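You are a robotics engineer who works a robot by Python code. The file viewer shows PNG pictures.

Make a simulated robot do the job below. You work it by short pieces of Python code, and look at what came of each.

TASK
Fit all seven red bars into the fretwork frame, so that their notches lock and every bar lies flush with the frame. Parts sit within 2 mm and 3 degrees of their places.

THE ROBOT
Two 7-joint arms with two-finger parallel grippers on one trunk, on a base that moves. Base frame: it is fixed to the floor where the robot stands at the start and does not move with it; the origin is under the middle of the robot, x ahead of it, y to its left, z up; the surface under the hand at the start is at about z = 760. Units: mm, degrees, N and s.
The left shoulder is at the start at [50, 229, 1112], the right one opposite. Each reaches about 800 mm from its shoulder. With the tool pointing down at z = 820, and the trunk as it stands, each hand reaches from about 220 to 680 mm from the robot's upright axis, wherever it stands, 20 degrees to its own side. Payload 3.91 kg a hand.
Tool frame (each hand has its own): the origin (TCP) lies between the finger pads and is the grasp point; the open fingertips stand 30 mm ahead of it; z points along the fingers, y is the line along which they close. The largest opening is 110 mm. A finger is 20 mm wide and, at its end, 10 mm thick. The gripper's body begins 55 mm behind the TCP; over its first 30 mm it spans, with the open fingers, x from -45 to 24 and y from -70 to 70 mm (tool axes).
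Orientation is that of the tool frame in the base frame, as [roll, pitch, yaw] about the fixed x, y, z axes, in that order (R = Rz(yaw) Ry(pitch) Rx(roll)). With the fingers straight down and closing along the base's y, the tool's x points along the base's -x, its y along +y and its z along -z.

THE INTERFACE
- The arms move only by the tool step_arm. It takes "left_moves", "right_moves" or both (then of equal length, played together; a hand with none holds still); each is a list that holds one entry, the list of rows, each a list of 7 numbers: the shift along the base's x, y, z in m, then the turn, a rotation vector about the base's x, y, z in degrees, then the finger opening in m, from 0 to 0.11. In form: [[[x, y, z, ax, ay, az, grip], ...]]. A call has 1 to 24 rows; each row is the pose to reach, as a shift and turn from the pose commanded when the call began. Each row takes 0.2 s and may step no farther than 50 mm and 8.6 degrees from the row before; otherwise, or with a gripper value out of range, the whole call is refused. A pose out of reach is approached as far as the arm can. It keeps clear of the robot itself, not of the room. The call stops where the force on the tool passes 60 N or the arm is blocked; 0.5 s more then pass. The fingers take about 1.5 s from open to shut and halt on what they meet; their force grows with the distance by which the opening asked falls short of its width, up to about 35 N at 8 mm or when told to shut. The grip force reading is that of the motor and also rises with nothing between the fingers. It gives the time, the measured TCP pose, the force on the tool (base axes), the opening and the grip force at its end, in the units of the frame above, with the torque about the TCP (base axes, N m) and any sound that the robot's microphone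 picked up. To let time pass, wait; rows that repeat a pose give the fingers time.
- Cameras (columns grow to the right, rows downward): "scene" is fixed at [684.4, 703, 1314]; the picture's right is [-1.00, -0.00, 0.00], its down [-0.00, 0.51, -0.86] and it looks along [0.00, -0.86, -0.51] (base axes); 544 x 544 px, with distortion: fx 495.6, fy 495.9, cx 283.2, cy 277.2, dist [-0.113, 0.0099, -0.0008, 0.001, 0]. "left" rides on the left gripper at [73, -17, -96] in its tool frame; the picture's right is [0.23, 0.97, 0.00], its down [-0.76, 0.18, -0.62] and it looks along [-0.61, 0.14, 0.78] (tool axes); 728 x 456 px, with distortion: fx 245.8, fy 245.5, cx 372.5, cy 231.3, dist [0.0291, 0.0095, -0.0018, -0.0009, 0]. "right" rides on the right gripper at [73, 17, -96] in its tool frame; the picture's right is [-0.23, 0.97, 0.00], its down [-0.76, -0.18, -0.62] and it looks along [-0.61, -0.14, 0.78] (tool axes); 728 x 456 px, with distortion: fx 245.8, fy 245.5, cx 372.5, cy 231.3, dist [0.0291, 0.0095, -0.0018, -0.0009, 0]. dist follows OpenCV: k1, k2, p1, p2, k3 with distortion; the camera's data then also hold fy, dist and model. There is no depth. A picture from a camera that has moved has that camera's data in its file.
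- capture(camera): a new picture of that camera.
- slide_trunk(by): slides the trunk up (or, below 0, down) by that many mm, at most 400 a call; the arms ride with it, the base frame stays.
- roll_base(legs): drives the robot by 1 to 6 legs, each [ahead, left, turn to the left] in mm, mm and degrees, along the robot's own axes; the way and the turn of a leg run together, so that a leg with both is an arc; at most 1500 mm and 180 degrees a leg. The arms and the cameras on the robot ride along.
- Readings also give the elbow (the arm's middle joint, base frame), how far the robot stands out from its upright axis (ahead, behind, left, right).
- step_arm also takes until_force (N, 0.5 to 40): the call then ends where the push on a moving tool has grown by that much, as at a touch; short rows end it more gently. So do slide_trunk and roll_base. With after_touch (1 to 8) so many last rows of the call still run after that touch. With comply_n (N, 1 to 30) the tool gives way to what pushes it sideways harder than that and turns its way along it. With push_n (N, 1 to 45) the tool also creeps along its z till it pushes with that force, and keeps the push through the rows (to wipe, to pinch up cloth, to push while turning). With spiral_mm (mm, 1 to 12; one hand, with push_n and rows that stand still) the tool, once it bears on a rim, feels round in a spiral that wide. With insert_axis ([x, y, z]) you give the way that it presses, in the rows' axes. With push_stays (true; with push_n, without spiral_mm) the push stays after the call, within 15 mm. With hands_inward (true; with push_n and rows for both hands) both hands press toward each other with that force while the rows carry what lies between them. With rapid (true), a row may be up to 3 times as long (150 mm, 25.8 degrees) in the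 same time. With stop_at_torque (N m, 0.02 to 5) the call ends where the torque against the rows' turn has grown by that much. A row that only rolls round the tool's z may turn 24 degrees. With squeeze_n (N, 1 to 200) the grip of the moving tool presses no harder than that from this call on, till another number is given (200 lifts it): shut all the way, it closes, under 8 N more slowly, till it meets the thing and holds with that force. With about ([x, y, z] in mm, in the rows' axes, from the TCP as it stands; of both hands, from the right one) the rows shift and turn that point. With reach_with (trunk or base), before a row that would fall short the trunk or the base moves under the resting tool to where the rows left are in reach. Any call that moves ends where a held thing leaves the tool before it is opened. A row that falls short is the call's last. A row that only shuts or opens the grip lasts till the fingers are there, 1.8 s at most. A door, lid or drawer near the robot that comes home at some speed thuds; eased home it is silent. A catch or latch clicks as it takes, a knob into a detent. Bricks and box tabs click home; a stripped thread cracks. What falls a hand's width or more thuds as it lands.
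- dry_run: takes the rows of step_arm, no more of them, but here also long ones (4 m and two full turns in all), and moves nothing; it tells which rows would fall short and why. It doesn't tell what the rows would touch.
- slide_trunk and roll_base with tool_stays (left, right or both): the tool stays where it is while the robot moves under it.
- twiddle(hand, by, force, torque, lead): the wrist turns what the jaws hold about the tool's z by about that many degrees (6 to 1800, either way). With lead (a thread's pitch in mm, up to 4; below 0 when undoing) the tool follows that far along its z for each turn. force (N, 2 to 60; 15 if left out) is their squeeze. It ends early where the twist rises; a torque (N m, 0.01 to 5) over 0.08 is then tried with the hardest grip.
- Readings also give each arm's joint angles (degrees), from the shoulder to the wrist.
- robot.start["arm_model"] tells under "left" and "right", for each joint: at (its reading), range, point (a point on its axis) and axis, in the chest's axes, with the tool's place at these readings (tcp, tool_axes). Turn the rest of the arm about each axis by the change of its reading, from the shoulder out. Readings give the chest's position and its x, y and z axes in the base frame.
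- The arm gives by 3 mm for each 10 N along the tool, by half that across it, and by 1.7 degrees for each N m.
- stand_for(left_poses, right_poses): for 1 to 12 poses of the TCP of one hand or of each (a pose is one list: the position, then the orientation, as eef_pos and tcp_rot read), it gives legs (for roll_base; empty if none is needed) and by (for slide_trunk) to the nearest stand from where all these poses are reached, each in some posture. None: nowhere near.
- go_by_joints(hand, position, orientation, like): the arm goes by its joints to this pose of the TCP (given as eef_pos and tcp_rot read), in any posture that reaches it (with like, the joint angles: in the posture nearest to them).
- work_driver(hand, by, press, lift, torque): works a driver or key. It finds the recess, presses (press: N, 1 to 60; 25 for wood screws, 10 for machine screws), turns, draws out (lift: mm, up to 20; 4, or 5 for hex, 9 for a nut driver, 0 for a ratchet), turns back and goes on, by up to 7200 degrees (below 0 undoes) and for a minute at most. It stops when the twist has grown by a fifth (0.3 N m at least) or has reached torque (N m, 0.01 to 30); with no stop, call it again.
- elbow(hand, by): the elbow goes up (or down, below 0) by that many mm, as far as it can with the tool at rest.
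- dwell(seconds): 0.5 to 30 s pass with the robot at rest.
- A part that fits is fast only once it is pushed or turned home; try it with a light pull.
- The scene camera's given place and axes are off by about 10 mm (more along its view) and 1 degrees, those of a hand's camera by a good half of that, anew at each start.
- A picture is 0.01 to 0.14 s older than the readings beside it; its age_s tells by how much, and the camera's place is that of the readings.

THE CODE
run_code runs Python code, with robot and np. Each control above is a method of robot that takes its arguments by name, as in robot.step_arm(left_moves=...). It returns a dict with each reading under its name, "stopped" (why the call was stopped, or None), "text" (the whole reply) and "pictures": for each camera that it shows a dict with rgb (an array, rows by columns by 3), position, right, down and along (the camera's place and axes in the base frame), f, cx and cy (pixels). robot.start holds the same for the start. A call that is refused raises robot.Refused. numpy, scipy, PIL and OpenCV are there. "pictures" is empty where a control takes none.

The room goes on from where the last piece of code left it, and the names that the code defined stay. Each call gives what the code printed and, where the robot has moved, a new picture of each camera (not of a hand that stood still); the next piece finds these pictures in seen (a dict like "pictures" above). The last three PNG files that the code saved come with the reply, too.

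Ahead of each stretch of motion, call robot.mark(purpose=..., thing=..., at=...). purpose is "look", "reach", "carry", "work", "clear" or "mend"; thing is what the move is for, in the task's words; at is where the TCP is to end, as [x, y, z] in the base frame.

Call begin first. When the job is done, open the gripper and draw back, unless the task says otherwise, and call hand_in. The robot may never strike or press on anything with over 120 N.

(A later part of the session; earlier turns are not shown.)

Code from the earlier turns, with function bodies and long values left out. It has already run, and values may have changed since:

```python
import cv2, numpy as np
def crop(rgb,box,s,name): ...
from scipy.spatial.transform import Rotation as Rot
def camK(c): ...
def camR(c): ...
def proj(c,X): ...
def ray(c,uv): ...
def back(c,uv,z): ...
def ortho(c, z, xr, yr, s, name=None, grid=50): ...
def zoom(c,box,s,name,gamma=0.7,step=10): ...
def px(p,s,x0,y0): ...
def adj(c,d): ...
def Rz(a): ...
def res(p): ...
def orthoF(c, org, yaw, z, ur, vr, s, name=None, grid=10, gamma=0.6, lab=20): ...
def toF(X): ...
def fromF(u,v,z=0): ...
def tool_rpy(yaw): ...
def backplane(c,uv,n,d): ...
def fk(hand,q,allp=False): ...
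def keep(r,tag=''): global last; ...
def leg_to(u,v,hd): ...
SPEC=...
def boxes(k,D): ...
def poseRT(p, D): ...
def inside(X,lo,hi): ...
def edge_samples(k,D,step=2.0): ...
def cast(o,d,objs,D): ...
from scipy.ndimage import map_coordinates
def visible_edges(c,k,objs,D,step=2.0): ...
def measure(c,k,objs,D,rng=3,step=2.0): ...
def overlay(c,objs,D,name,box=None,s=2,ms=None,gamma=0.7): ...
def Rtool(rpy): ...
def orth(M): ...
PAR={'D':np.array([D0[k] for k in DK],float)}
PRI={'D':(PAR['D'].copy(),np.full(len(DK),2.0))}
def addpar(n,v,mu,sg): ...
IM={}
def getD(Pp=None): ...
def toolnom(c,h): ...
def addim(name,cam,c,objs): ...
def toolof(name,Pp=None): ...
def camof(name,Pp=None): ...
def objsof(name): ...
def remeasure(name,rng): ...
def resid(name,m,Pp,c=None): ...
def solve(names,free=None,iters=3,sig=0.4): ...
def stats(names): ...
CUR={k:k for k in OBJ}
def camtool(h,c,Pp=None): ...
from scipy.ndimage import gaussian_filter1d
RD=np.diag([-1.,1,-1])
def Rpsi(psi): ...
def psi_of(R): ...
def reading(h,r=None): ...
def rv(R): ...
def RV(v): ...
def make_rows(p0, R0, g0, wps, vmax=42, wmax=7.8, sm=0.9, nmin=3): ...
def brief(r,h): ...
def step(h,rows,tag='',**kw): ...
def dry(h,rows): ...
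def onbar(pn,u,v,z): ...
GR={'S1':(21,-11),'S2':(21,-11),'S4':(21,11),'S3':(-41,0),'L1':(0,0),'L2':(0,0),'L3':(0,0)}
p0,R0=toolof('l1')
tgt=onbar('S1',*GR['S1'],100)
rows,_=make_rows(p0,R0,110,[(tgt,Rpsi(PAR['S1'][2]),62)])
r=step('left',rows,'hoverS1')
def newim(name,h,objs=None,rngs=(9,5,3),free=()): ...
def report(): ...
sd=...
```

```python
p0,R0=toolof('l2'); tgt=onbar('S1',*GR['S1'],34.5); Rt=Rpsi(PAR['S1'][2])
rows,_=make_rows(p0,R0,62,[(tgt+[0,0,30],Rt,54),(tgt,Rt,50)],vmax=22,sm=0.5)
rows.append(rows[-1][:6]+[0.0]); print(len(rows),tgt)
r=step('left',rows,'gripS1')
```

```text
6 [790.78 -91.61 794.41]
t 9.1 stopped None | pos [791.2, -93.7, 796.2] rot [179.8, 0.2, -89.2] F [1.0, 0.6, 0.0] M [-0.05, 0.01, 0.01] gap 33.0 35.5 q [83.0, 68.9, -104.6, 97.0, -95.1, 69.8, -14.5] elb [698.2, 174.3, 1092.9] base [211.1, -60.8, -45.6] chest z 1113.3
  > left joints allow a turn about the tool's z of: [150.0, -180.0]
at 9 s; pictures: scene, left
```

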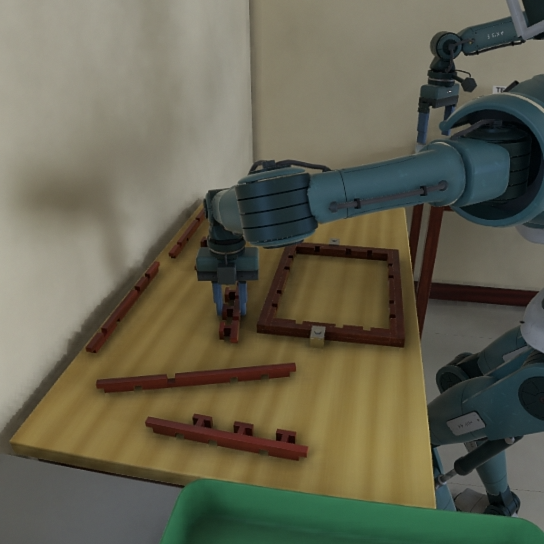

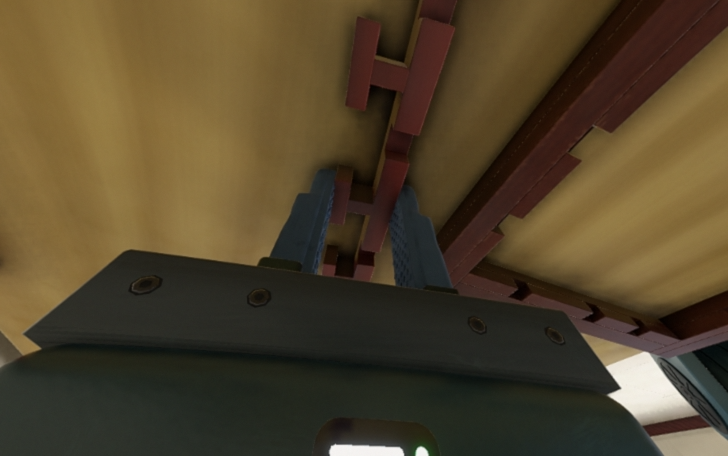

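```python
def tool_occ(c,gap):
    # mask of gripper body and fingers in a hand picture
    h=c['hand']; ct=camtool(h,c); M=np.zeros(c['rgb'].shape[:2],np.uint8)
    poly={'left':[(0,362),(22,330),(124,246),(568,307),(624,390),(690,440),(700,456),(0,456)],'right':[(40,456),(85,405),(152,320),(566,263),(642,346),(728,440),(728,456)]}[h]
    cv2.fillPoly(M,[np.array(poly,np.int32)],1); g=gap/2
    for sy in (-1,1):
        for pts in ([[sx*w,sy*y,z] for sx in (-1,1) for y in (g+.5,g+11) for z,w in ((29,11),(0,15))],[[sx*w,sy*y,z] for sx in (-1,1) for y in (g+.5,g+17) for z,w in ((3,14),(-50,20))],[[sx*22,sy*y,z] for sx in (-1,1) for y in (g-1,g+19) for z in (-46,-72)]):
            cv2.fillConvexPoly(M,cv2.convexHull(np.clip(proj(ct,pts),-2000,2000).astype(np.int32)),1)
    return cv2.dilate(M,np.ones((7,7),np.uint8))>0
def measure(c,k,objs,D,rng=3,step=2.0):
    E=visible_edges(c,k,objs,D,step)
    if len(E['uv'])==0: return None
    uv=E['uv']; n=np.c_[-E['tg'][:,1],E['tg'][:,0]]; o=c['position']
    def hit(q): return np.isfinite(cast(o,ray(c,q),objs,D))
    hp=hit(uv+0.4*n); hm=hit(uv-0.4*n); n=np.where((hp&~hm)[:,None],-n,n); sil=hp!=hm; ok=np.ones(len(uv),bool)
    if 'occ' in c: ok&=~c['occ'][uv[:,1].round().astype(int),uv[:,0].round().astype(int)]
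    # no other model edge close by
    from scipy.spatial import cKDTree
    if '_tree' not in c: c['_tree']=cKDTree(np.vstack([visible_edges(c,q,objs,D,0.7 if 'hand' in c else 1.5)['uv'] for q in objs]))
    for s in (1.6,3.0): ok&=(c['_tree'].query(uv+s*n)[0]>1.0)&((c['_tree'].query(uv-s*n)[0]>1.0)|(sil&(E['pl']<2.2)))
    if rng>3: ok&=sil
    ss=np.arange(-rng-3,rng+3.01,0.25); img=c['rgb'].astype(float); pr=0
    for s in (-0.7,0,0.7):
        Q=uv[:,None]+ss[None,:,None]*n[:,None]+s*E['tg'][:,None]
        pr=pr+np.stack([map_coordinates(img[...,ch],[Q[...,1],Q[...,0]],order=1,mode='nearest') for ch in range(3)],-1)/3
    dd=pr[:,6:]-pr[:,:-6]; g=np.zeros(pr.shape[:2]); g[:,3:-3]=np.linalg.norm(dd,axis=2); g[:,abs(ss)>rng]=0
    if rng>3:
        ye=pr[...,1]/(pr[...,0]+5); g[:,3:-3]*=(ye[:,6:]-ye[:,:-6])>0.02
    j=g.argmax(1); j=np.clip(j,10,len(ss)-11); ar=np.arange(len(j)); ci=pr[ar,j-7]; co=pr[ar,j+7]; dv=co-ci; mag=np.linalg.norm(dv,axis=1)
    red=lambda x:(x[:,0]>1.25*x[:,1])&(x[:,0]>1.25*x[:,2])
    ok&=(mag>14)&(g[ar,j]>0.45*mag)&(abs(ss[j])<rng)&red(ci)&np.where(sil,(co[:,1]>0.72*co[:,0])&(co[:,0]>co[:,1]*0.98),red(co))
    win=np.stack([pr[ar,j+q] for q in range(-6,7)],1); a=((win-ci[:,None])*dv[:,None]).sum(2)/(mag[:,None]**2+1e-6)
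    m=np.clip((a<0.5).sum(1),1,12); a0=a[ar,m-1]; a1=a[ar,m]; off=ss[j]+(m-1-6+np.clip((0.5-a0)/(a1-a0+1e-9),0,1))*0.25
    if ok.sum()<3: return None
    w=np.sqrt(np.clip(E['pl']/3,0,1))*np.clip(mag/45,0.3,1)
    return dict(k=k,bi=E['bi'][ok],fr=E['fr'][ok],n=n[ok],m=(uv+off[:,None]*n)[ok],w=w[ok],off=off[ok],ax=E['ax'][ok],pol=np.clip(dv.sum(1)/(ci+co).sum(1)/0.35,-1.5,1.5)[ok])
def resid(name,m,Pp,c=None):
    I=IM[name]; D=getD(Pp); lo,hi=boxes(m['k'],D); R,t=poseRT(Pp[I['objs'][m['k']]],D)
    X=(lo[m['bi']]+m['fr']*(hi-lo)[m['bi']])@R.T+t
    return ((proj(c or camof(name,Pp),X)-m['m'])*m['n']).sum(1)+Pp['b_'+I['cam']][0]*m['pol']
def setocc(n,gap):
    I=IM[n]; I['c']=dict(I['c']); I['c']['hand']=I['cam']; I['c']['occ']=tool_occ(I['c'],gap)
for n,g in (('l0',110),('r0',110),('l1',110),('r1',110),('l2',62)): setocc(n,g)
def newim(name,h,rngs=(6,3,2),free=(),loose=False):
    addim(name,h,seen[h],CUR); IM[name]['r']=last; pn=IM[name]['pn']
    if h!='scene':
        setocc(name,last[h+'_finger_gap'])
        t,Rt=toolnom(seen[h],h); p,R=reading(h); d=np.r_[p-t,rv(R@Rt.T)]; IM[name]['dread']=d
        PRI[pn]=(d/2,np.array([.6]*3+[.08]*3)*(5 if loose else 1)); PAR[pn]=d/2
    for rng in rngs:
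        remeasure(name,rng); s=solve([name],free=([pn] if h!='scene' else [])+list(free))
    if h!='scene': PRI[pn]=(d/2,np.array([.6]*3+[.08]*3)); print('reading-cam',d)
    stats([name]); return s
addpar('S1g',PAR['S1'],PAR['S1'],[2,2,1,.05,.3,.02]); CUR['S1']='S1g'
newim('l3','left',free=['S1g'])
for i in range(2):
    for n in IM: remeasure(n,2)
    sd=solve(list(IM))
stats(IM); report()
def inhand(name,pn):
    t,Rt=toolof(name); R,p=poseRT(PAR[pn],getD()); return (p-t)@Rt,Rt.T@R
ph,Rh=inhand('l3','S1g'); print(toolof('l3')[0],ph,rv(RD@Rh))
overlay(camof('l3'),objsof('l3'),getD(),'a.png',(300,0,640,300),4,IM['l3']['ms']);
```

```text
reading-cam [ 0.8   1.06  1.27 -0.01  0.    0.12]
l3 [0.51 1.64 0.16 0.01 0.02 0.05] F:392/0.21 S1:174/0.58
s0 [ 9.88  0.9  -4.9  -0.14  0.08 -0.32] F:1337/0.17 S1:342/0.25 S2:223/0.14 S3:279/0.16 S4:500/0.14 L1:431/0.32 L2:317/0.14 L3:510/0.13
l0 [-0.62 -0.69  0.65 -0.05  0.05 -0.03] F:1145/0.19 S1:254/0.15 S2:106/0.15 S4:231/0.12 L3:124/0.24
r0 [ 0.25  0.19 -0.25 -0.05 -0.01  0.02] F:1094/0.20 S2:29/0.18 S4:179/0.18 L3:4/0.12
l1 [ 0.76  0.06  0.08 -0.02  0.08  0.08] F:913/0.25 S1:437/0.19 S2:312/0.11 S3:175/0.11 L1:228/0.24 L2:118/0.11 L3:158/0.13
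r1 [-0.13  0.28  0.29  0.04  0.   -0.04] F:344/0.20 S2:85/0.15 S3:142/0.13 L2:52/0.14
l2 [ 0.31 -0.35  0.07  0.08  0.08 -0.07] F:596/0.20 S1:275/0.26 L1:131/0.58
l3 [ 0.42  1.18  0.34 -0.    0.01  0.05] F:396/0.21 S1:179/0.36
{'W': 11.8, 'H': 19.86, 'N': 13.18, 'ou': 133.84, 'ov': 175.88, 'iu': 108.3, 'iv': 150.35, 'sd': 10.24, 'te': 9.47, 'sh': 0.98, 'u0': 58.06, 'u1': -15.92, 'u2': -66.02, 'v0': 108.13, 'v1': 58.06, 'v2': -42.11, 'v3': -96.02, 'Ts': 7.82, 'Th': 27.44, 'Tt': 8.53, 'Tr': 27.86, 't0': 82.95, 't1': 21.03, 't2': -41.09, 'zt': 759.91}
F [ 577.39 -186.5    -9.83   -0.     -0.      0.  ] [0.4  0.4  0.08 0.01 0.   0.  ]
S1 [ 779.94 -112.85   90.71    0.     -0.      0.  ] [0.46 0.48 0.09 0.01 0.   0.  ]
S2 [ 763.27 -533.8  -100.71    0.      0.      0.  ] [0.79 0.76 0.12 0.01 0.   0.  ]
S3 [ 864.71 -371.09  -97.77   -0.      0.      0.  ] [0.7  0.72 0.15 0.01 0.   0.  ]
S4 [ 773.94  226.49 -193.26    0.      0.     -0.  ] [0.65 0.6  0.1  0.01 0.   0.  ]
L1 [1002.21 -121.85   -9.74   -0.     -0.     -0.  ] [0.7  0.72 0.1  0.01 0.   0.  ]
L2 [ 926.52 -478.26   -8.98    0.      0.     -0.  ] [0.86 0.98 0.14 0.01 0.   0.  ]
L3 [829.02  99.85  98.04   0.    -0.    -0.  ] [0.59 0.57 0.09 0.01 0.   0.  ]
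he_left [-1.04  5.68 -1.12 -0.36 -0.05  0.44] [0.48 0.46 1.55 0.04 0.04 0.09]
he_right [ 0.99  7.22 -1.14  0.35  0.42  0.34] [0.8  0.76 1.62 0.07 0.07 0.1 ]
b_left [-0.16] [0.01]
b_right [-0.19] [0.02]
b_scene [-0.13] [0.02]
S1g [ 779.87 -112.98   90.65    0.01    0.04    0.  ] [0.46 0.48 0.09 0.05 0.19 0.02]
[790.82 -93.58 795.26] [19.39 11.07 35.32] [-0.17  0.21 -0.08]
at 9 s; pictures: a.png
```

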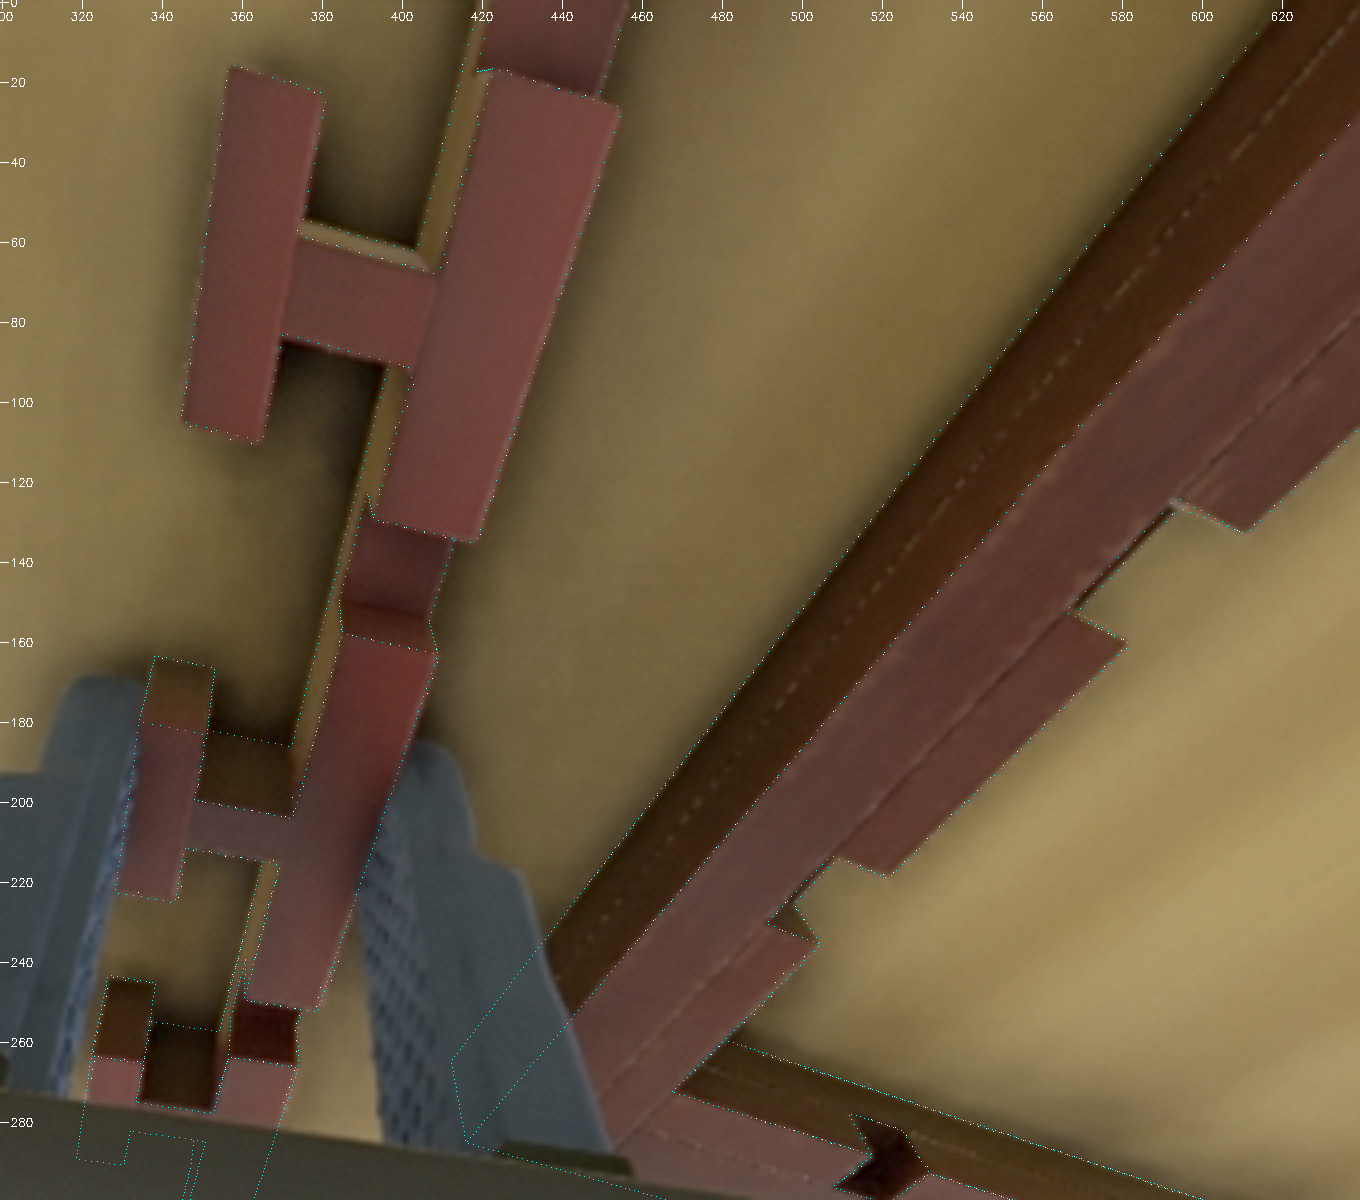

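```python
def slot_pose(k,h=0):
    D=getD(); R,t=poseRT(PAR[CUR['F']],D); s=D[SPEC[k][4]]
    return R,R@np.array([0,s,h] if k[0]=='S' else [s,0,h])+t
def tool_for(k,h,ph,Rh):
    R,t=slot_pose(k,h); Rt=R@Rh.T; return t-Rt@ph,Rt
p0,R0=toolof('l3'); pt,Rt=tool_for('S1',25,ph,Rh)
rows,poses=make_rows(p0,R0,0,[(p0+[0,0,55],R0,0),(pt+[0,0,35],Rt,0),(pt,Rt,0)],vmax=35,sm=0.6); print(len(rows),pt); print([round(p[0][2]) for p in poses])
d=robot.dry_run(left_moves=[rows])['text']; print(d)
if 'every row' in d:
    robot.mark(purpose='carry',thing='red bar 1 (short, all notches up)',at=tool_for('S1',0,ph,Rh)[0].tolist())
    r=step('left',rows,'carryS1')
```

```text
18 [ 604.4  -143.56  820.26]
[807, 830, 848, 851, 851, 852, 852, 852, 853, 853, 853, 854, 854, 854, 854, 848, 831, 820]
every row is in reach
t 13.1 stopped None | pos [604.6, -142.1, 819.0] rot [179.9, 0.0, 170.4] F [0.0, -0.1, -0.9] M [0.02, 0.0, 0.0] gap 33.0 35.1 q [85.1, 60.3, -107.2, 128.2, -105.6, 75.1, -73.7] elb [711.3, 128.0, 1094.3] base [211.1, -60.8, -45.6] chest z 1113.3
  > left joints allow a turn about the tool's z of: [100.0, -250.0]
at 13 s; pictures: scene, left
```

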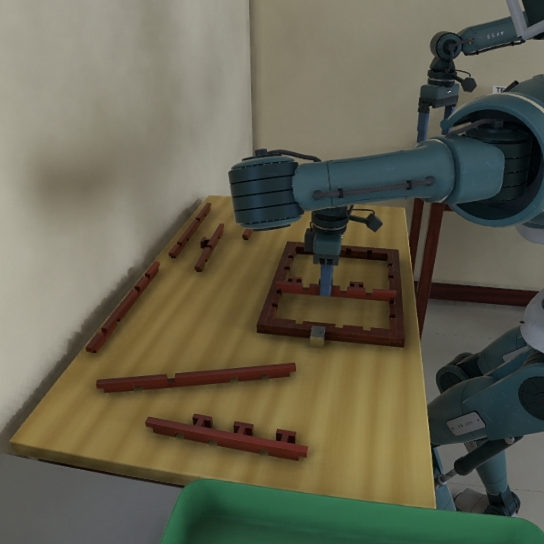

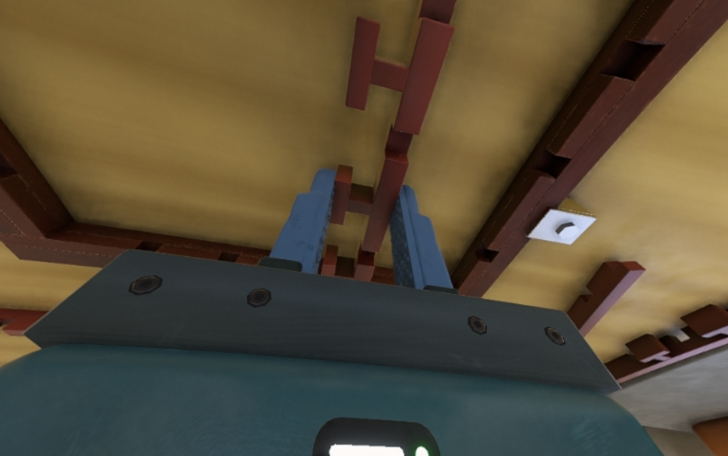

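```python
def par_from(R,t):
    yaw=np.degrees(np.arctan2(R[1,0]-R[0,1],R[0,0]+R[1,1])); l=rv(Rz(yaw).T@R); return np.array([t[0],t[1],yaw,t[2]-getD()['zt'],l[0],l[1]])
def err(k,pn=None):
    R,t=poseRT(PAR[pn or CUR[k]],getD()); Rs,ts=slot_pose(k); return (t-ts)@Rs,rv(Rs.T@R)
NI=[10]
def look_held(h,k,ph,Rh,scene=True,show=True):
    NI[0]+=1; n=h[0]+str(NI[0]); pn=k+'_'+n
    t,Rt=toolnom(seen[h],h); p=par_from(Rt@Rh,t+Rt@ph); addpar(pn,p,p,[3,3,1,3,1,1]); CUR[k]=pn
    newim(n,h,free=[pn]); names=[n]
    t,Rt=toolof(n); p=par_from(Rt@Rh,t+Rt@ph); PRI[pn]=(p,np.array([1,1,.5,.4,.6,.6]))
    if scene: newim('s'+n,'scene',rngs=(2,)); names.append('s'+n)
    for i in range(2):
        for q in names: remeasure(q,2)
        s=solve(names,free=[pn,IM[n]['pn']])
    stats(names); a,b=inhand(n,pn); print('tool',toolof(n)[0],'in hand',a,rv(Rh.T@b),'was',ph); print('ERR uvz, rot',*err(k),'sd',s[pn])
    if show: overlay(camof(n),objsof(n),getD(),'a.png',(0,0,728,340),2)
    return n
n=look_held('left','S1',ph,Rh)
sd=solve(list(IM)); report(); print(err('S1'))
overlay(camof('s'+n),objsof('s'+n),getD(),'b.png',(250,230,415,355),7);
```

```text
reading-cam [ 0.29 -0.39  0.44 -0.04  0.09 -0.06]
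l11 [ 0.31 -0.47  0.48  0.06  0.06 -0.04] F:425/0.17 S1:236/0.27 S2:20/0.21 S4:98/0.12 L3:73/0.25
sl11 [ 9.88  0.9  -4.9  -0.14  0.08 -0.32] F:1121/0.17 S1:226/0.16 S2:58/0.15 S3:276/0.18 S4:499/0.14 L1:433/0.33 L2:318/0.15 L3:496/0.13
l11 [ 0.31 -0.47  0.48  0.06  0.06 -0.04] F:425/0.17 S1:236/0.27 S2:20/0.21 S4:98/0.12 L3:73/0.25
sl11 [ 9.88  0.9  -4.9  -0.14  0.08 -0.32] F:1122/0.17 S1:226/0.16 S2:58/0.15 S3:276/0.18 S4:499/0.14 L1:433/0.33 L2:318/0.15 L3:496/0.13
tool [ 604.62 -142.18  819.04] in hand [19.29 10.94 35.47] [ 0.1  -0.09  0.07] was [19.39 11.07 35.32]
ERR uvz, rot [-0.07  1.24 23.7 ] [0.14 0.11 0.25] sd [0.06 0.07 0.03 0.08 0.2  0.07]
{'W': 11.78, 'H': 19.87, 'N': 13.12, 'ou': 133.89, 'ov': 175.87, 'iu': 108.33, 'iv': 150.4, 'sd': 10.34, 'te': 9.47, 'sh': 0.93, 'u0': 58.09, 'u1': -15.92, 'u2': -66.05, 'v0': 108.17, 'v1': 58.08, 'v2': -42.15, 'v3': -96.15, 'Ts': 7.84, 'Th': 27.51, 'Tt': 8.41, 'Tr': 27.81, 't0': 83.06, 't1': 21.05, 't2': -41.01, 'zt': 759.9}
F [ 577.36 -186.49   -9.84   -0.     -0.      0.  ] [0.35 0.34 0.08 0.01 0.   0.  ]
S1 [ 779.98 -112.87   90.69   -0.     -0.      0.  ] [0.39 0.41 0.09 0.01 0.   0.  ]
S2 [ 763.32 -533.89 -100.76    0.      0.      0.  ] [0.73 0.69 0.12 0.01 0.   0.  ]
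S3 [ 864.8  -371.14  -97.73   -0.      0.      0.  ] [0.62 0.64 0.12 0.01 0.   0.  ]
S4 [ 774.04  226.52 -193.25    0.      0.      0.  ] [0.58 0.53 0.09 0.01 0.   0.  ]
L1 [1002.28 -121.92   -9.71   -0.     -0.     -0.  ] [0.6  0.65 0.09 0.01 0.   0.  ]
L2 [ 926.57 -478.38   -8.99    0.      0.     -0.  ] [0.78 0.89 0.12 0.01 0.   0.  ]
L3 [828.99  99.83  98.02   0.     0.    -0.  ] [0.49 0.5  0.08 0.01 0.   0.  ]
he_left [-1.03  5.6  -1.2  -0.37 -0.05  0.44] [0.41 0.39 1.55 0.04 0.04 0.08]
he_right [ 1.21  7.32 -1.04  0.36  0.39  0.36] [0.77 0.74 1.62 0.07 0.07 0.1 ]
b_left [-0.16] [0.01]
b_right [-0.19] [0.02]
b_scene [-0.13] [0.01]
S1g [ 779.93 -113.     90.64    0.01    0.05    0.  ] [0.39 0.41 0.09 0.05 0.19 0.02]
S1_l11 [ 587.37 -128.     -9.59   23.73    0.21    0.1 ] [0.33 0.33 0.08 0.1  0.21 0.08]
(array([-0.13,  1.26, 23.74]), array([0.21, 0.1 , 0.25]))
at 13 s; pictures: a.png, b.png
```

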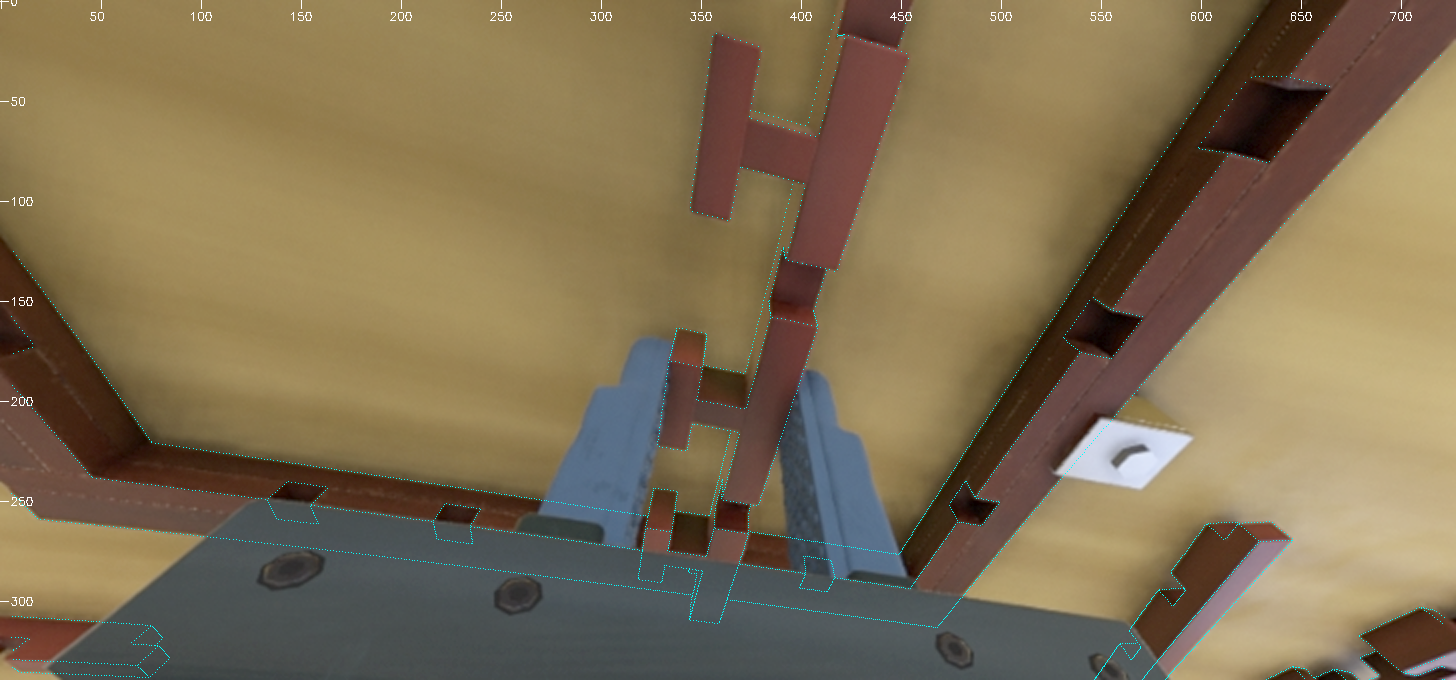

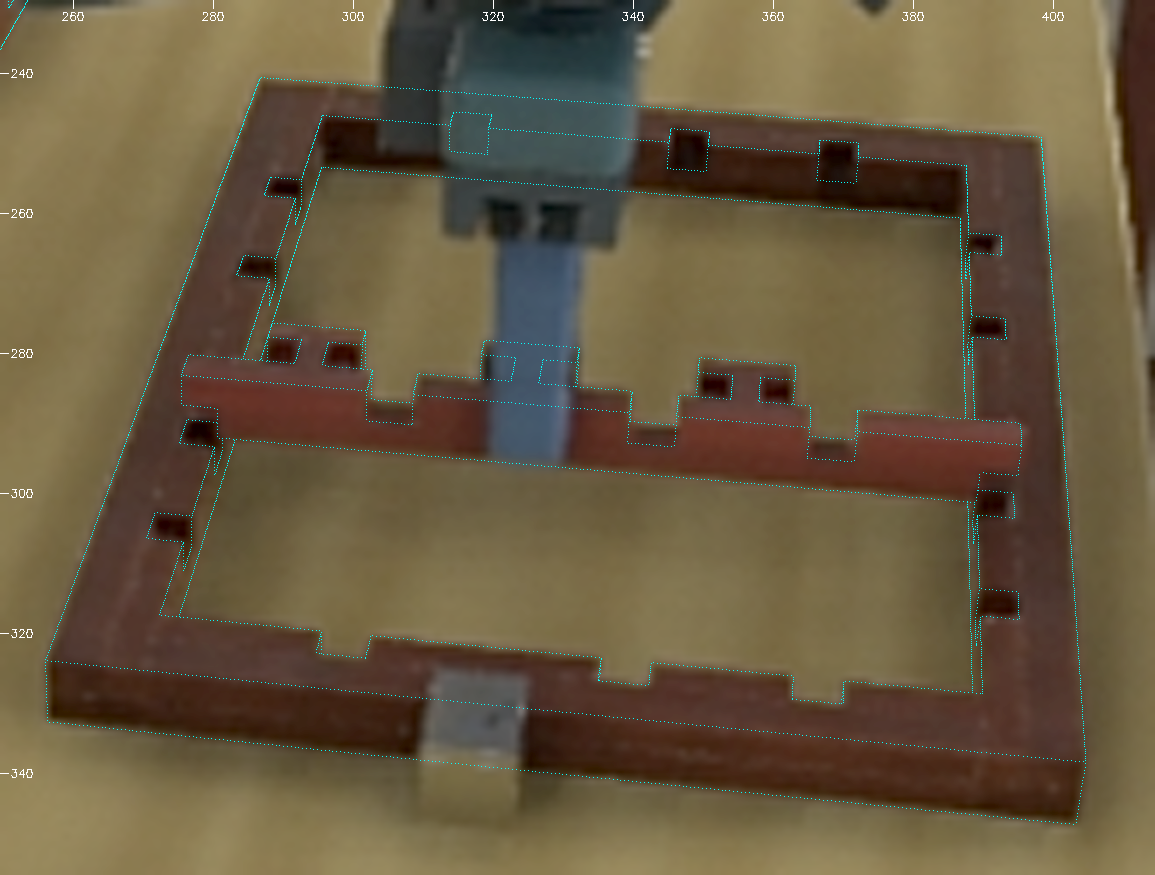

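```python
def corr_rows(n,k,hs,gain=1,level=False,extra=(0,0,0)):
    e,w=err(k); Rs,ts=slot_pose(k); t,Rt=toolof(n); Rb,tb=poseRT(PAR[CUR[k]],getD())
    w=w*([1,1,1] if level else [0,0,1]); w[2]-=extra[2]; dR=RV(-gain*(Rs@w)); rows=[]
    for h in hs:
        tb2=tb+Rs@np.array([-gain*e[0]+extra[0],-gain*e[1]+extra[1],h-e[2]]); t2=tb2+dR@(t-tb)
        rows.append([*map(float,(t2-t)/1000),*map(float,rv(dR)),0.0])
    return rows
ph,Rh=inhand(n,CUR['S1'])
rows=corr_rows(n,'S1',[21,17,14,13]); print(np.array(rows[-1])*[1e3,1e3,1e3,1,1,1,1])
r=step('left',rows,'lowS1',until_force=6)
```

```text
[ -0.15  -1.34 -10.74  -0.    -0.    -0.25   0.  ]
t 14.2 stopped None | pos [604.1, -142.2, 809.6] rot [179.7, 0.1, 170.0] F [0.3, -0.8, -0.4] M [-0.03, 0.02, -0.02] gap 33.0 35.2 q [86.1, 59.5, -110.0, 127.4, -106.3, 73.2, -73.7] elb [711.6, 122.6, 1093.0] base [211.1, -60.8, -45.6] chest z 1111.4
  > left joints allow a turn about the tool's z of: [100.0, -250.0]
at 14 s; pictures: scene, left
```

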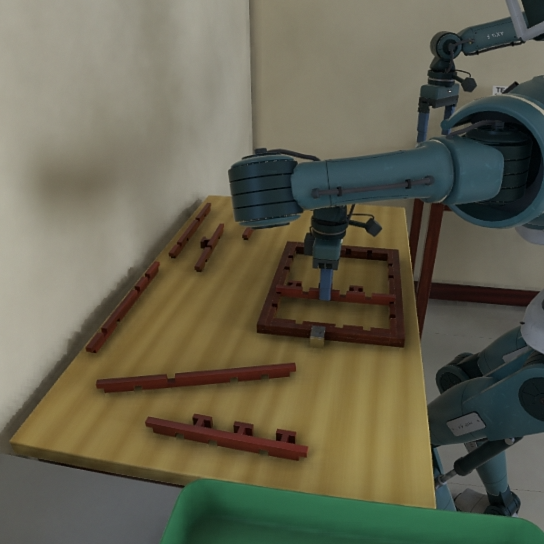

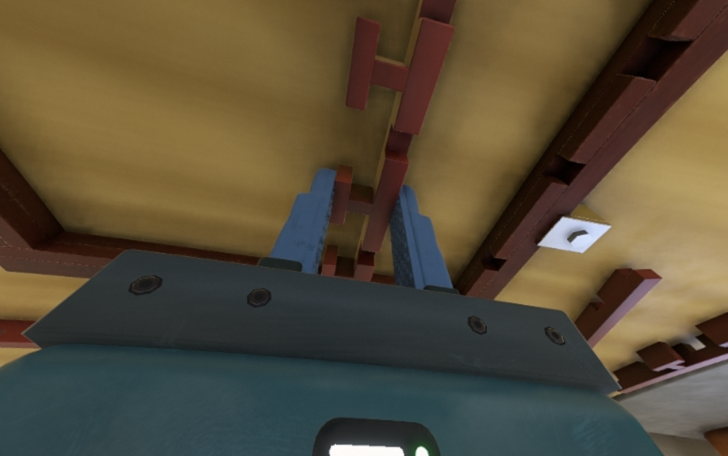

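```python
n=look_held('left','S1',ph,Rh,show=False)
```

```text
reading-cam [ 0.39  1.77  0.87  0.05 -0.06  0.09]
l12 [ 1.05  1.17  0.48 -0.11  0.02  0.1 ] F:380/0.16 S1:238/0.28 S2:8/0.20 S4:99/0.13 L3:80/0.28
sl12 [ 9.88  1.05 -4.72 -0.13  0.08 -0.33] F:1112/0.18 S1:225/0.28 S2:66/0.15 S3:278/0.15 S4:500/0.14 L1:430/0.30 L2:316/0.14 L3:495/0.13
l12 [ 1.06  1.15  0.49 -0.1   0.03  0.1 ] F:380/0.16 S1:246/0.30 S2:8/0.17 S4:99/0.13 L3:80/0.29
sl12 [ 9.88  1.05 -4.72 -0.13  0.08 -0.33] F:1111/0.18 S1:224/0.21 S2:66/0.15 S3:278/0.15 S4:500/0.14 L1:430/0.30 L2:316/0.14 L3:495/0.13
tool [ 604.77 -142.82  809.22] in hand [19.34 10.94 35.46] [ 0.13 -0.05 -0.02] was [19.34 10.91 35.37]
ERR uvz, rot [ 0.26  0.71 13.88] [ 0.29  0.05 -0.18] sd [0.05 0.07 0.04 0.09 0.17 0.08]
at 14 s; pictures: none, as the robot has not moved
```

```python
rows=corr_rows(n,'S1',[12.5,11,9,6,3,0,-1.5]); print(np.array(rows[-1])*[1e3,1e3,1e3,1,1,1,1])
r=step('left',rows,'inS1',until_force=6)
```

```text
[ -0.33  -0.6  -15.38   0.     0.     0.18   0.  ]
t 15.9 stopped None | pos [603.8, -142.9, 796.1] rot [179.7, 0.4, 170.3] F [0.1, 2.2, 4.6] M [-0.02, -0.15, -0.19] gap 33.0 35.1 q [84.3, 58.4, -110.7, 126.1, -108.5, 71.9, -73.0] elb [712.4, 117.5, 1086.8] base [211.1, -60.8, -45.6] chest z 1111.5
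  > left joints allow a turn about the tool's z of: [100.0, -250.0]
at 16 s; pictures: scene, left
```

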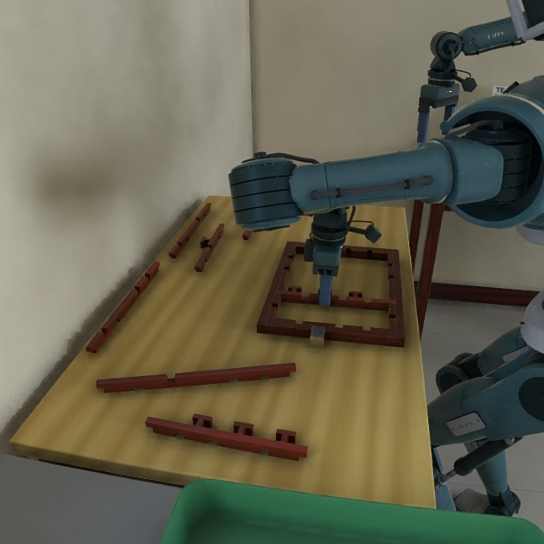

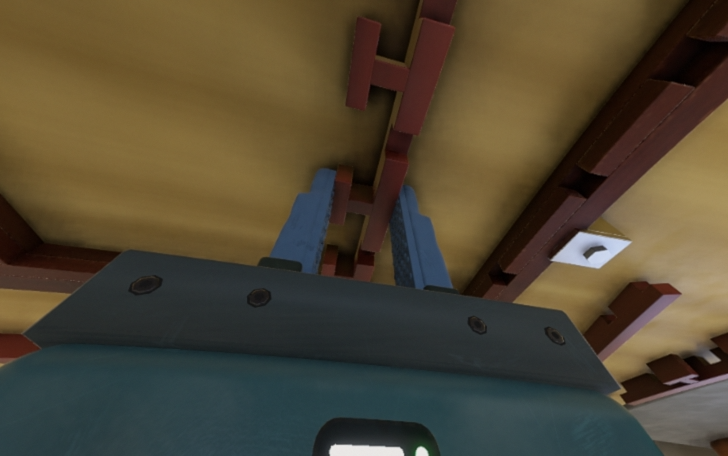

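```python
n=look_held('left','S1',ph,Rh,show=False)
```

```text
reading-cam [-0.69  1.15  0.36  0.02 -0.13  0.2 ]
l13 [ 0.19  0.01 -0.43 -0.06 -0.05  0.1 ] F:280/0.17 S1:178/0.30 S2:3/0.20 S4:82/0.13 L3:78/0.26
sl13 [ 9.88  1.05 -4.72 -0.13  0.08 -0.33] F:1121/0.18 S1:222/0.22 S2:51/0.17 S3:278/0.16 S4:498/0.14 L1:433/0.31 L2:316/0.14 L3:504/0.13
l13 [ 0.19  0.   -0.43 -0.05 -0.05  0.11] F:280/0.17 S1:179/0.32 S2:3/0.19 S4:82/0.14 L3:78/0.27
sl13 [ 9.88  1.05 -4.72 -0.13  0.08 -0.33] F:1120/0.18 S1:226/0.17 S2:51/0.17 S3:278/0.16 S4:498/0.14 L1:433/0.31 L2:316/0.14 L3:504/0.13
tool [ 604.68 -144.05  795.31] in hand [19.39 10.97 35.45] [-0.    0.16 -0.  ] was [19.34 10.91 35.37]
ERR uvz, rot [ 0.48 -0.51 -0.11] [ 0.24 -0.04  0.04] sd [0.06 0.09 0.05 0.09 0.23 0.08]
at 16 s; pictures: none, as the robot has not moved
```

```python
Sc=camof('s0'); e=back(Sc,[(208,195),(10,442)],760); dv=(e[1]-e[0])/np.linalg.norm(e[1]-e[0]); NW=np.array([dv[1],-dv[0],0])
d1=ray(Sc,[(251,100)])[0][:2]; c=camof('r0'); d2=ray(c,[(80,285)])[0][:2]; t=np.linalg.solve(np.c_[d1,-d2],c['position'][:2]-Sc['position'][:2]); X=np.r_[Sc['position'][:2]+t[0]*d1,0]
print('table edge dir',np.degrees(np.arctan2(NW[1],NW[0])),'wall gap',(X-e[0])@NW,(back(camof('r1'),[(362,265),(400,235)],0)-e[0])@NW,'L1,L2 to edge',(e[0]-onbar('L1',0,0,0))@NW,(e[0]-onbar('L2',0,0,0))@NW)
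WALL=e[0]@NW+25
def wallgap(poses):
    pts=np.array([[x,y,z] for x in (-45,24) for y in (-60,60) for z in (-55,-120)]); return min(WALL-((pts@R.T+p)@NW).max() for p,R in poses)
def grasp_pose(pn,k,psi_off,tilt=0,tip=4.5):
    y=PAR[pn][2]; R=RV(-tilt*Rz(y)[:,1])@Rpsi(y+psi_off); c=onbar(pn,*GR[k],tip)+Rz(y)[:,0]*(13-tip)*np.tan(np.radians(tilt))
    return c-30*R[:,2],R
def seat(k):
    p=PAR[CUR[k]].copy(); p[3:]=0; addpar(k+'p',p,p,[1,1,.4,.03,.03,.02]); CUR[k]=k+'p'
def release_rows(n,gap,nudge=(0,0,0)):
    t,Rt=toolof(n); d=Rz(PAR['F'][2])@np.array(nudge,float)
    rows=[[*map(float,d/1000),0,0,0,0.0]] if np.any(d) else []
    return rows+[[*map(float,d/1000),0,0,0,gap/1000]],d
pg,Rg=grasp_pose('L1','L1',90,13,7.0)
p0,R0=toolof(n); r1,d=release_rows(n,48,(-0.5,0.7,1.0))
hov=pg-55*Rg[:,2]
r2,poses=make_rows(p0+d,R0,48,[(p0+d+[0,0,60],R0,48),(hov+[-15,0,15],Rg,28),(hov,Rg,28)],sm=0.6)
rows=r1+[[a[0]+d[0]/1000,a[1]+d[1]/1000,a[2]+d[2]/1000]+a[3:] for a in r2]
print(len(rows),wallgap(poses),wallgap([(pg,Rg)]),[(np.round(p-p0).tolist()) for p,_ in poses[:4]])
dry('left',rows+[[*((pg-p0)/1000)]+rows[-1][3:]])
```

```text
table edge dir -9.71083743984152 wall gap 30.64460703192159 [20.58 29.78] L1,L2 to edge 23.488533515557798 37.987032693499096
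18 20.131424124592968 7.759116160849317 [[-0.0, 1.0, 16.0], [3.0, 1.0, 42.0], [20.0, 2.0, 59.0], [48.0, 4.0, 62.0]]
every row is in reach
at 16 s; pictures: scene
```

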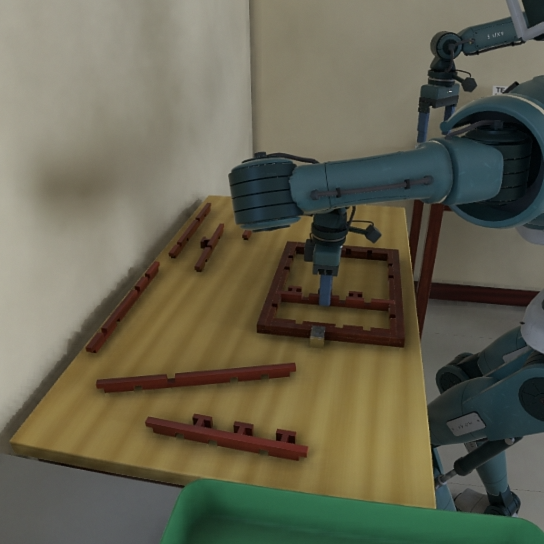

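```python
robot.mark(purpose='clear',thing='red bar 1 (short, all notches up)',at=(p0+d).tolist())
r=step('left',r1,'relS1'); seat('S1')
robot.mark(purpose='reach',thing='red bar 2 (long, one notch down)',at=pg.tolist())
r=step('left',r2,'hoverL1')
```

```text
t 16.6 stopped None | pos [603.6, -143.0, 795.9] rot [179.7, 0.5, 170.3] F [-1.2, 0.0, -0.2] M [-0.01, 0.02, -0.01] gap 48.0 0.2 q [84.3, 58.4, -110.7, 126.3, -108.7, 71.9, -72.9] elb [712.4, 117.5, 1086.8] base [211.1, -60.9, -45.6] chest z 1111.4
  > left joints allow a turn about the tool's z of: [100.0, -250.0]
t 20.4 stopped None | pos [987.1, -120.0, 850.1] rot [-167.0, -0.2, -99.9] F [0.7, -0.1, 0.2] M [0.01, 0.01, -0.01] gap 28.8 0.1 q [84.5, 51.1, -97.4, 49.4, -92.5, 68.1, -54.2] elb [719.7, 78.6, 1089.9] base [211.1, -60.8, -45.6] chest z 1112.0
  > left joints allow a turn about the tool's z of: [110.0, -220.0]
at 20 s; pictures: scene, left
```

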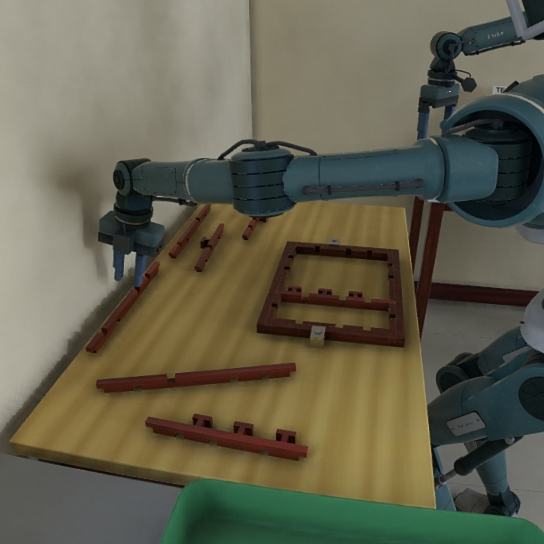

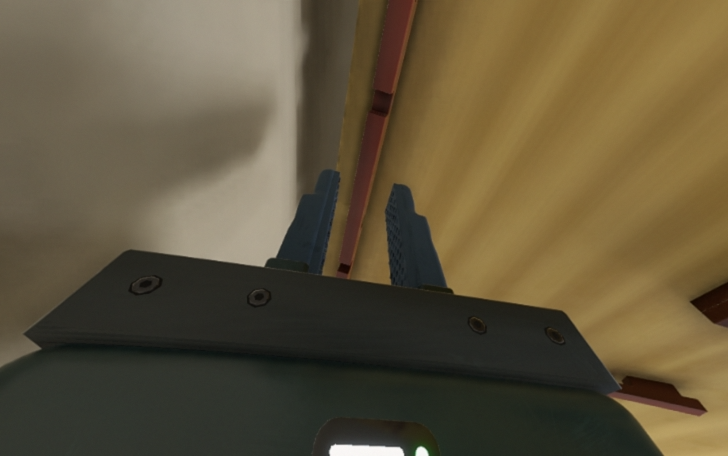

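```python
newim('l20','left'); newim('s20','scene',rngs=(2,),free=['S1p'])
KEY=['s0','l0','r0','l1','r1','l2','l3','l11','l12','l13','l20','s20']
for i in range(2):
    for q in KEY: remeasure(q,2)
    sd=solve(KEY,iters=2)
stats(['l20','s20']); report(); print(err('S1')); print(toolof('l20')[0],hov)
overlay(camof('l20'),objsof('l20'),getD(),'a.png',(200,0,728,340),2);
```

```text
reading-cam [ 0.64  1.83  1.85  0.09 -0.01  0.03]
l20 [ 0.57  0.61  0.26  0.04 -0.08  0.01] F:21/0.06 L1:165/0.22 L3:72/0.26
s20 [ 9.88  1.05 -4.72 -0.13  0.08 -0.33] F:1268/0.18 S1:270/0.14 S2:127/0.15 S3:273/0.16 S4:500/0.15 L1:393/0.36 L2:300/0.18 L3:455/0.14
l20 [ 0.43  0.7   0.49  0.06 -0.04  0.01] F:21/0.08 L1:166/0.21 L3:71/0.23
s20 [ 9.25  0.95 -4.73 -0.12  0.08 -0.29] F:1266/0.18 S1:270/0.14 S2:127/0.17 S3:272/0.17 S4:500/0.16 L1:393/0.37 L2:299/0.18 L3:454/0.15
{'W': 11.7, 'H': 19.87, 'N': 13.04, 'ou': 133.83, 'ov': 175.76, 'iu': 108.3, 'iv': 150.37, 'sd': 10.44, 'te': 9.47, 'sh': 0.88, 'u0': 58.06, 'u1': -15.95, 'u2': -66.07, 'v0': 108.16, 'v1': 58.05, 'v2': -42.17, 'v3': -96.14, 'Ts': 7.85, 'Th': 27.54, 'Tt': 8.45, 'Tr': 27.79, 't0': 83.05, 't1': 21.04, 't2': -41.04, 'zt': 759.83}
F [ 577.28 -186.41   -9.81   -0.     -0.01    0.  ] [0.29 0.28 0.06 0.01 0.   0.  ]
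S1 [ 779.85 -112.7    90.73   -0.     -0.      0.  ] [0.3  0.31 0.07 0.01 0.   0.  ]
S2 [ 763.44 -533.66 -100.74    0.      0.      0.  ] [0.61 0.59 0.11 0.01 0.   0.  ]
S3 [ 864.78 -370.9   -97.7    -0.      0.      0.  ] [0.51 0.53 0.12 0.01 0.   0.  ]
S4 [ 773.66  226.6  -193.21    0.      0.      0.  ] [0.45 0.42 0.07 0.01 0.   0.  ]
L1 [1002.13 -121.63   -9.69   -0.     -0.     -0.  ] [0.48 0.49 0.07 0.01 0.   0.  ]
L2 [ 926.58 -478.15   -8.96    0.      0.     -0.  ] [0.65 0.79 0.11 0.01 0.   0.  ]
L3 [828.66  99.95  98.03   0.     0.     0.  ] [0.38 0.37 0.07 0.01 0.   0.  ]
he_left [-1.17  5.7  -0.93 -0.34 -0.06  0.41] [0.34 0.33 1.39 0.03 0.03 0.07]
he_right [ 1.27  7.38 -0.73  0.35  0.37  0.33] [0.73 0.71 1.46 0.07 0.07 0.09]
b_left [-0.15] [0.01]
b_right [-0.19] [0.02]
b_scene [-0.12] [0.01]
S1g [ 779.78 -112.79   90.66    0.      0.08    0.  ] [0.31 0.31 0.08 0.05 0.19 0.02]
S1_l11 [ 587.27 -127.9    -9.57   23.73    0.3     0.1 ] [0.27 0.27 0.07 0.12 0.21 0.1 ]
S1_l12 [ 587.59 -128.5   -10.03   13.73    0.29   -0.07] [0.27 0.27 0.07 0.13 0.17 0.12]
S1_l13 [ 587.63 -129.75   -9.81   -0.27    0.31   -0.19] [0.27 0.27 0.08 0.15 0.25 0.14]
S1p [ 587.61 -129.45   -9.76   -0.      0.      0.  ] [0.35 0.33 0.19 0.03 0.03 0.02]
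(array([ 0.47, -0.16,  0.01]), array([ 0.01, -0.  ,  0.05]))
[ 986.89 -121.13  848.73] [ 984.8  -118.93  849.73]
at 20 s; pictures: a.png
```

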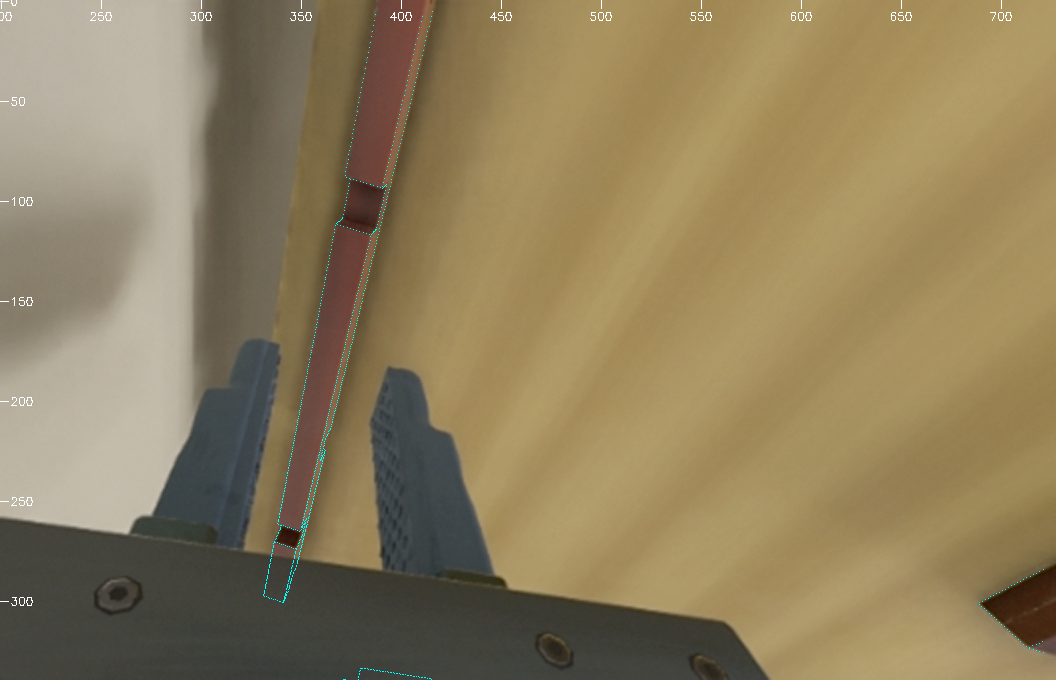

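```python
pg,Rg=grasp_pose('L1','L1',90,13,7.0); p0,R0=toolof('l20')
rows,_=make_rows(p0,R0,28,[(pg,Rg,24)],vmax=18)
r=step('left',rows,'downL1',until_force=8); print(pg)
if r['stopped'] is None and np.linalg.norm(r['left_contact_force'])<4:
    r=step('left',[[0,0,0,0,0,0,0.0]],'gripL1')
```

```text
t 23.0 stopped None | pos [995.7, -118.7, 795.3] rot [-167.0, -0.1, -99.4] F [-0.3, -0.5, 0.6] M [0.0, 0.02, 0.0] gap 26.1 0.1 q [77.8, 46.4, -96.4, 39.5, -90.4, 62.4, -58.6] elb [714.1, 54.6, 1061.7] base [211.1, -60.8, -45.6] chest z 1112.0
  > left joints allow a turn about the tool's z of: [110.0, -230.0]
[ 996.84 -120.73  796.06]
t 23.6 stopped None | pos [995.5, -118.8, 795.5] rot [-167.0, -0.1, -99.4] F [-1.0, 0.7, 0.5] M [-0.02, 0.0, -0.02] gap 10.9 34.7 q [77.8, 46.4, -96.4, 39.5, -90.4, 62.4, -58.6] elb [714.1, 54.6, 1061.7] base [211.1, -60.8, -45.6] chest z 1112.0
  > left joints allow a turn about the tool's z of: [110.0, -230.0]
at 24 s; pictures: scene, left
```

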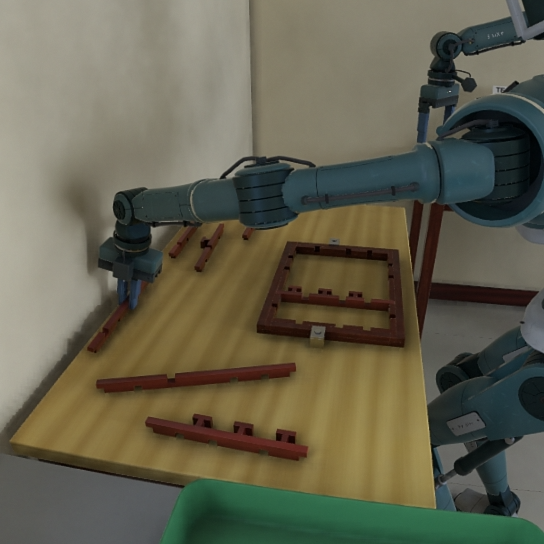

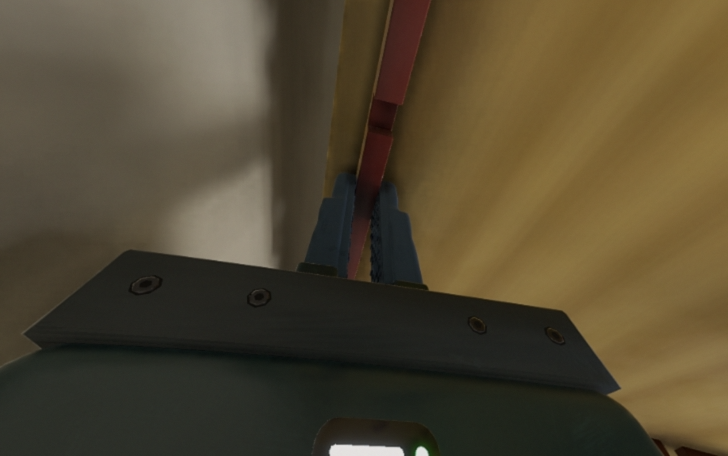

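```python
def look_grip(h,k,psi_off,tilt=0,show=True):
    NI[0]+=1; n=h[0]+str(NI[0]); pn=k+'_'+n
    t,Rt=toolnom(seen[h],h); t=(t+reading(h)[0])/2; Rh=Rpsi(psi_off).T; R,p=poseRT(PAR[CUR[k]],getD())
    ph=(p+[0,0,6*np.sin(np.radians(tilt))]-t)@Rt; ph[1]=-(Rh@np.array([*GR[k],0]))[1]
    p=par_from(Rt@Rh,t+Rt@ph); p[3]=6*np.sin(np.radians(tilt)); p[4 if k[0]=='L' else 5]=0
    addpar(pn,p,p,[1.5,1.5,.3,.15]+([.03,.4] if k[0]=='L' else [.4,.03])); CUR[k]=pn
    newim(n,h,free=[pn]); newim('s'+n,'scene',rngs=(2,)); names=[n,'s'+n]
    for i in range(2):
        for q in names: remeasure(q,2)
        s=solve(names,free=[pn,IM[n]['pn']])
    stats(names); a,b=inhand(n,pn); print('tool',toolof(n)[0],'in hand',a,rv(Rh.T@b))
    if show: overlay(camof(n),objsof(n),getD(),'a.png',(260,0,500,300),3,IM[n]['ms'])
    return n,a,b
NI[0]=20
n,ph,Rh=look_grip('left','L1',90,13)
```

```text
reading-cam [ 0.54 -0.42 -0.78  0.24 -0.05  0.07]
l21 [ 0.39 -0.07 -0.51  0.12 -0.04  0.03] L1:42/0.22
sl21 [ 9.25  0.95 -4.73 -0.12  0.08 -0.29] F:1260/0.18 S1:271/0.13 S2:66/0.18 S3:272/0.15 S4:500/0.15 L1:127/0.54 L2:160/0.27 L3:461/0.15
l21 [ 0.98  0.21 -0.3   0.12 -0.05  0.02] L1:44/0.24
sl21 [ 9.25  0.95 -4.73 -0.12  0.08 -0.29] F:1260/0.18 S1:271/0.13 S2:66/0.18 S3:272/0.15 S4:500/0.15 L1:128/0.15 L2:160/0.27 L3:461/0.15
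tool [ 995.94 -118.17  795.97] in hand [ 2.85  0.66 35.57] [ 0.21  0.35 -0.05]
at 24 s; pictures: a.png
```

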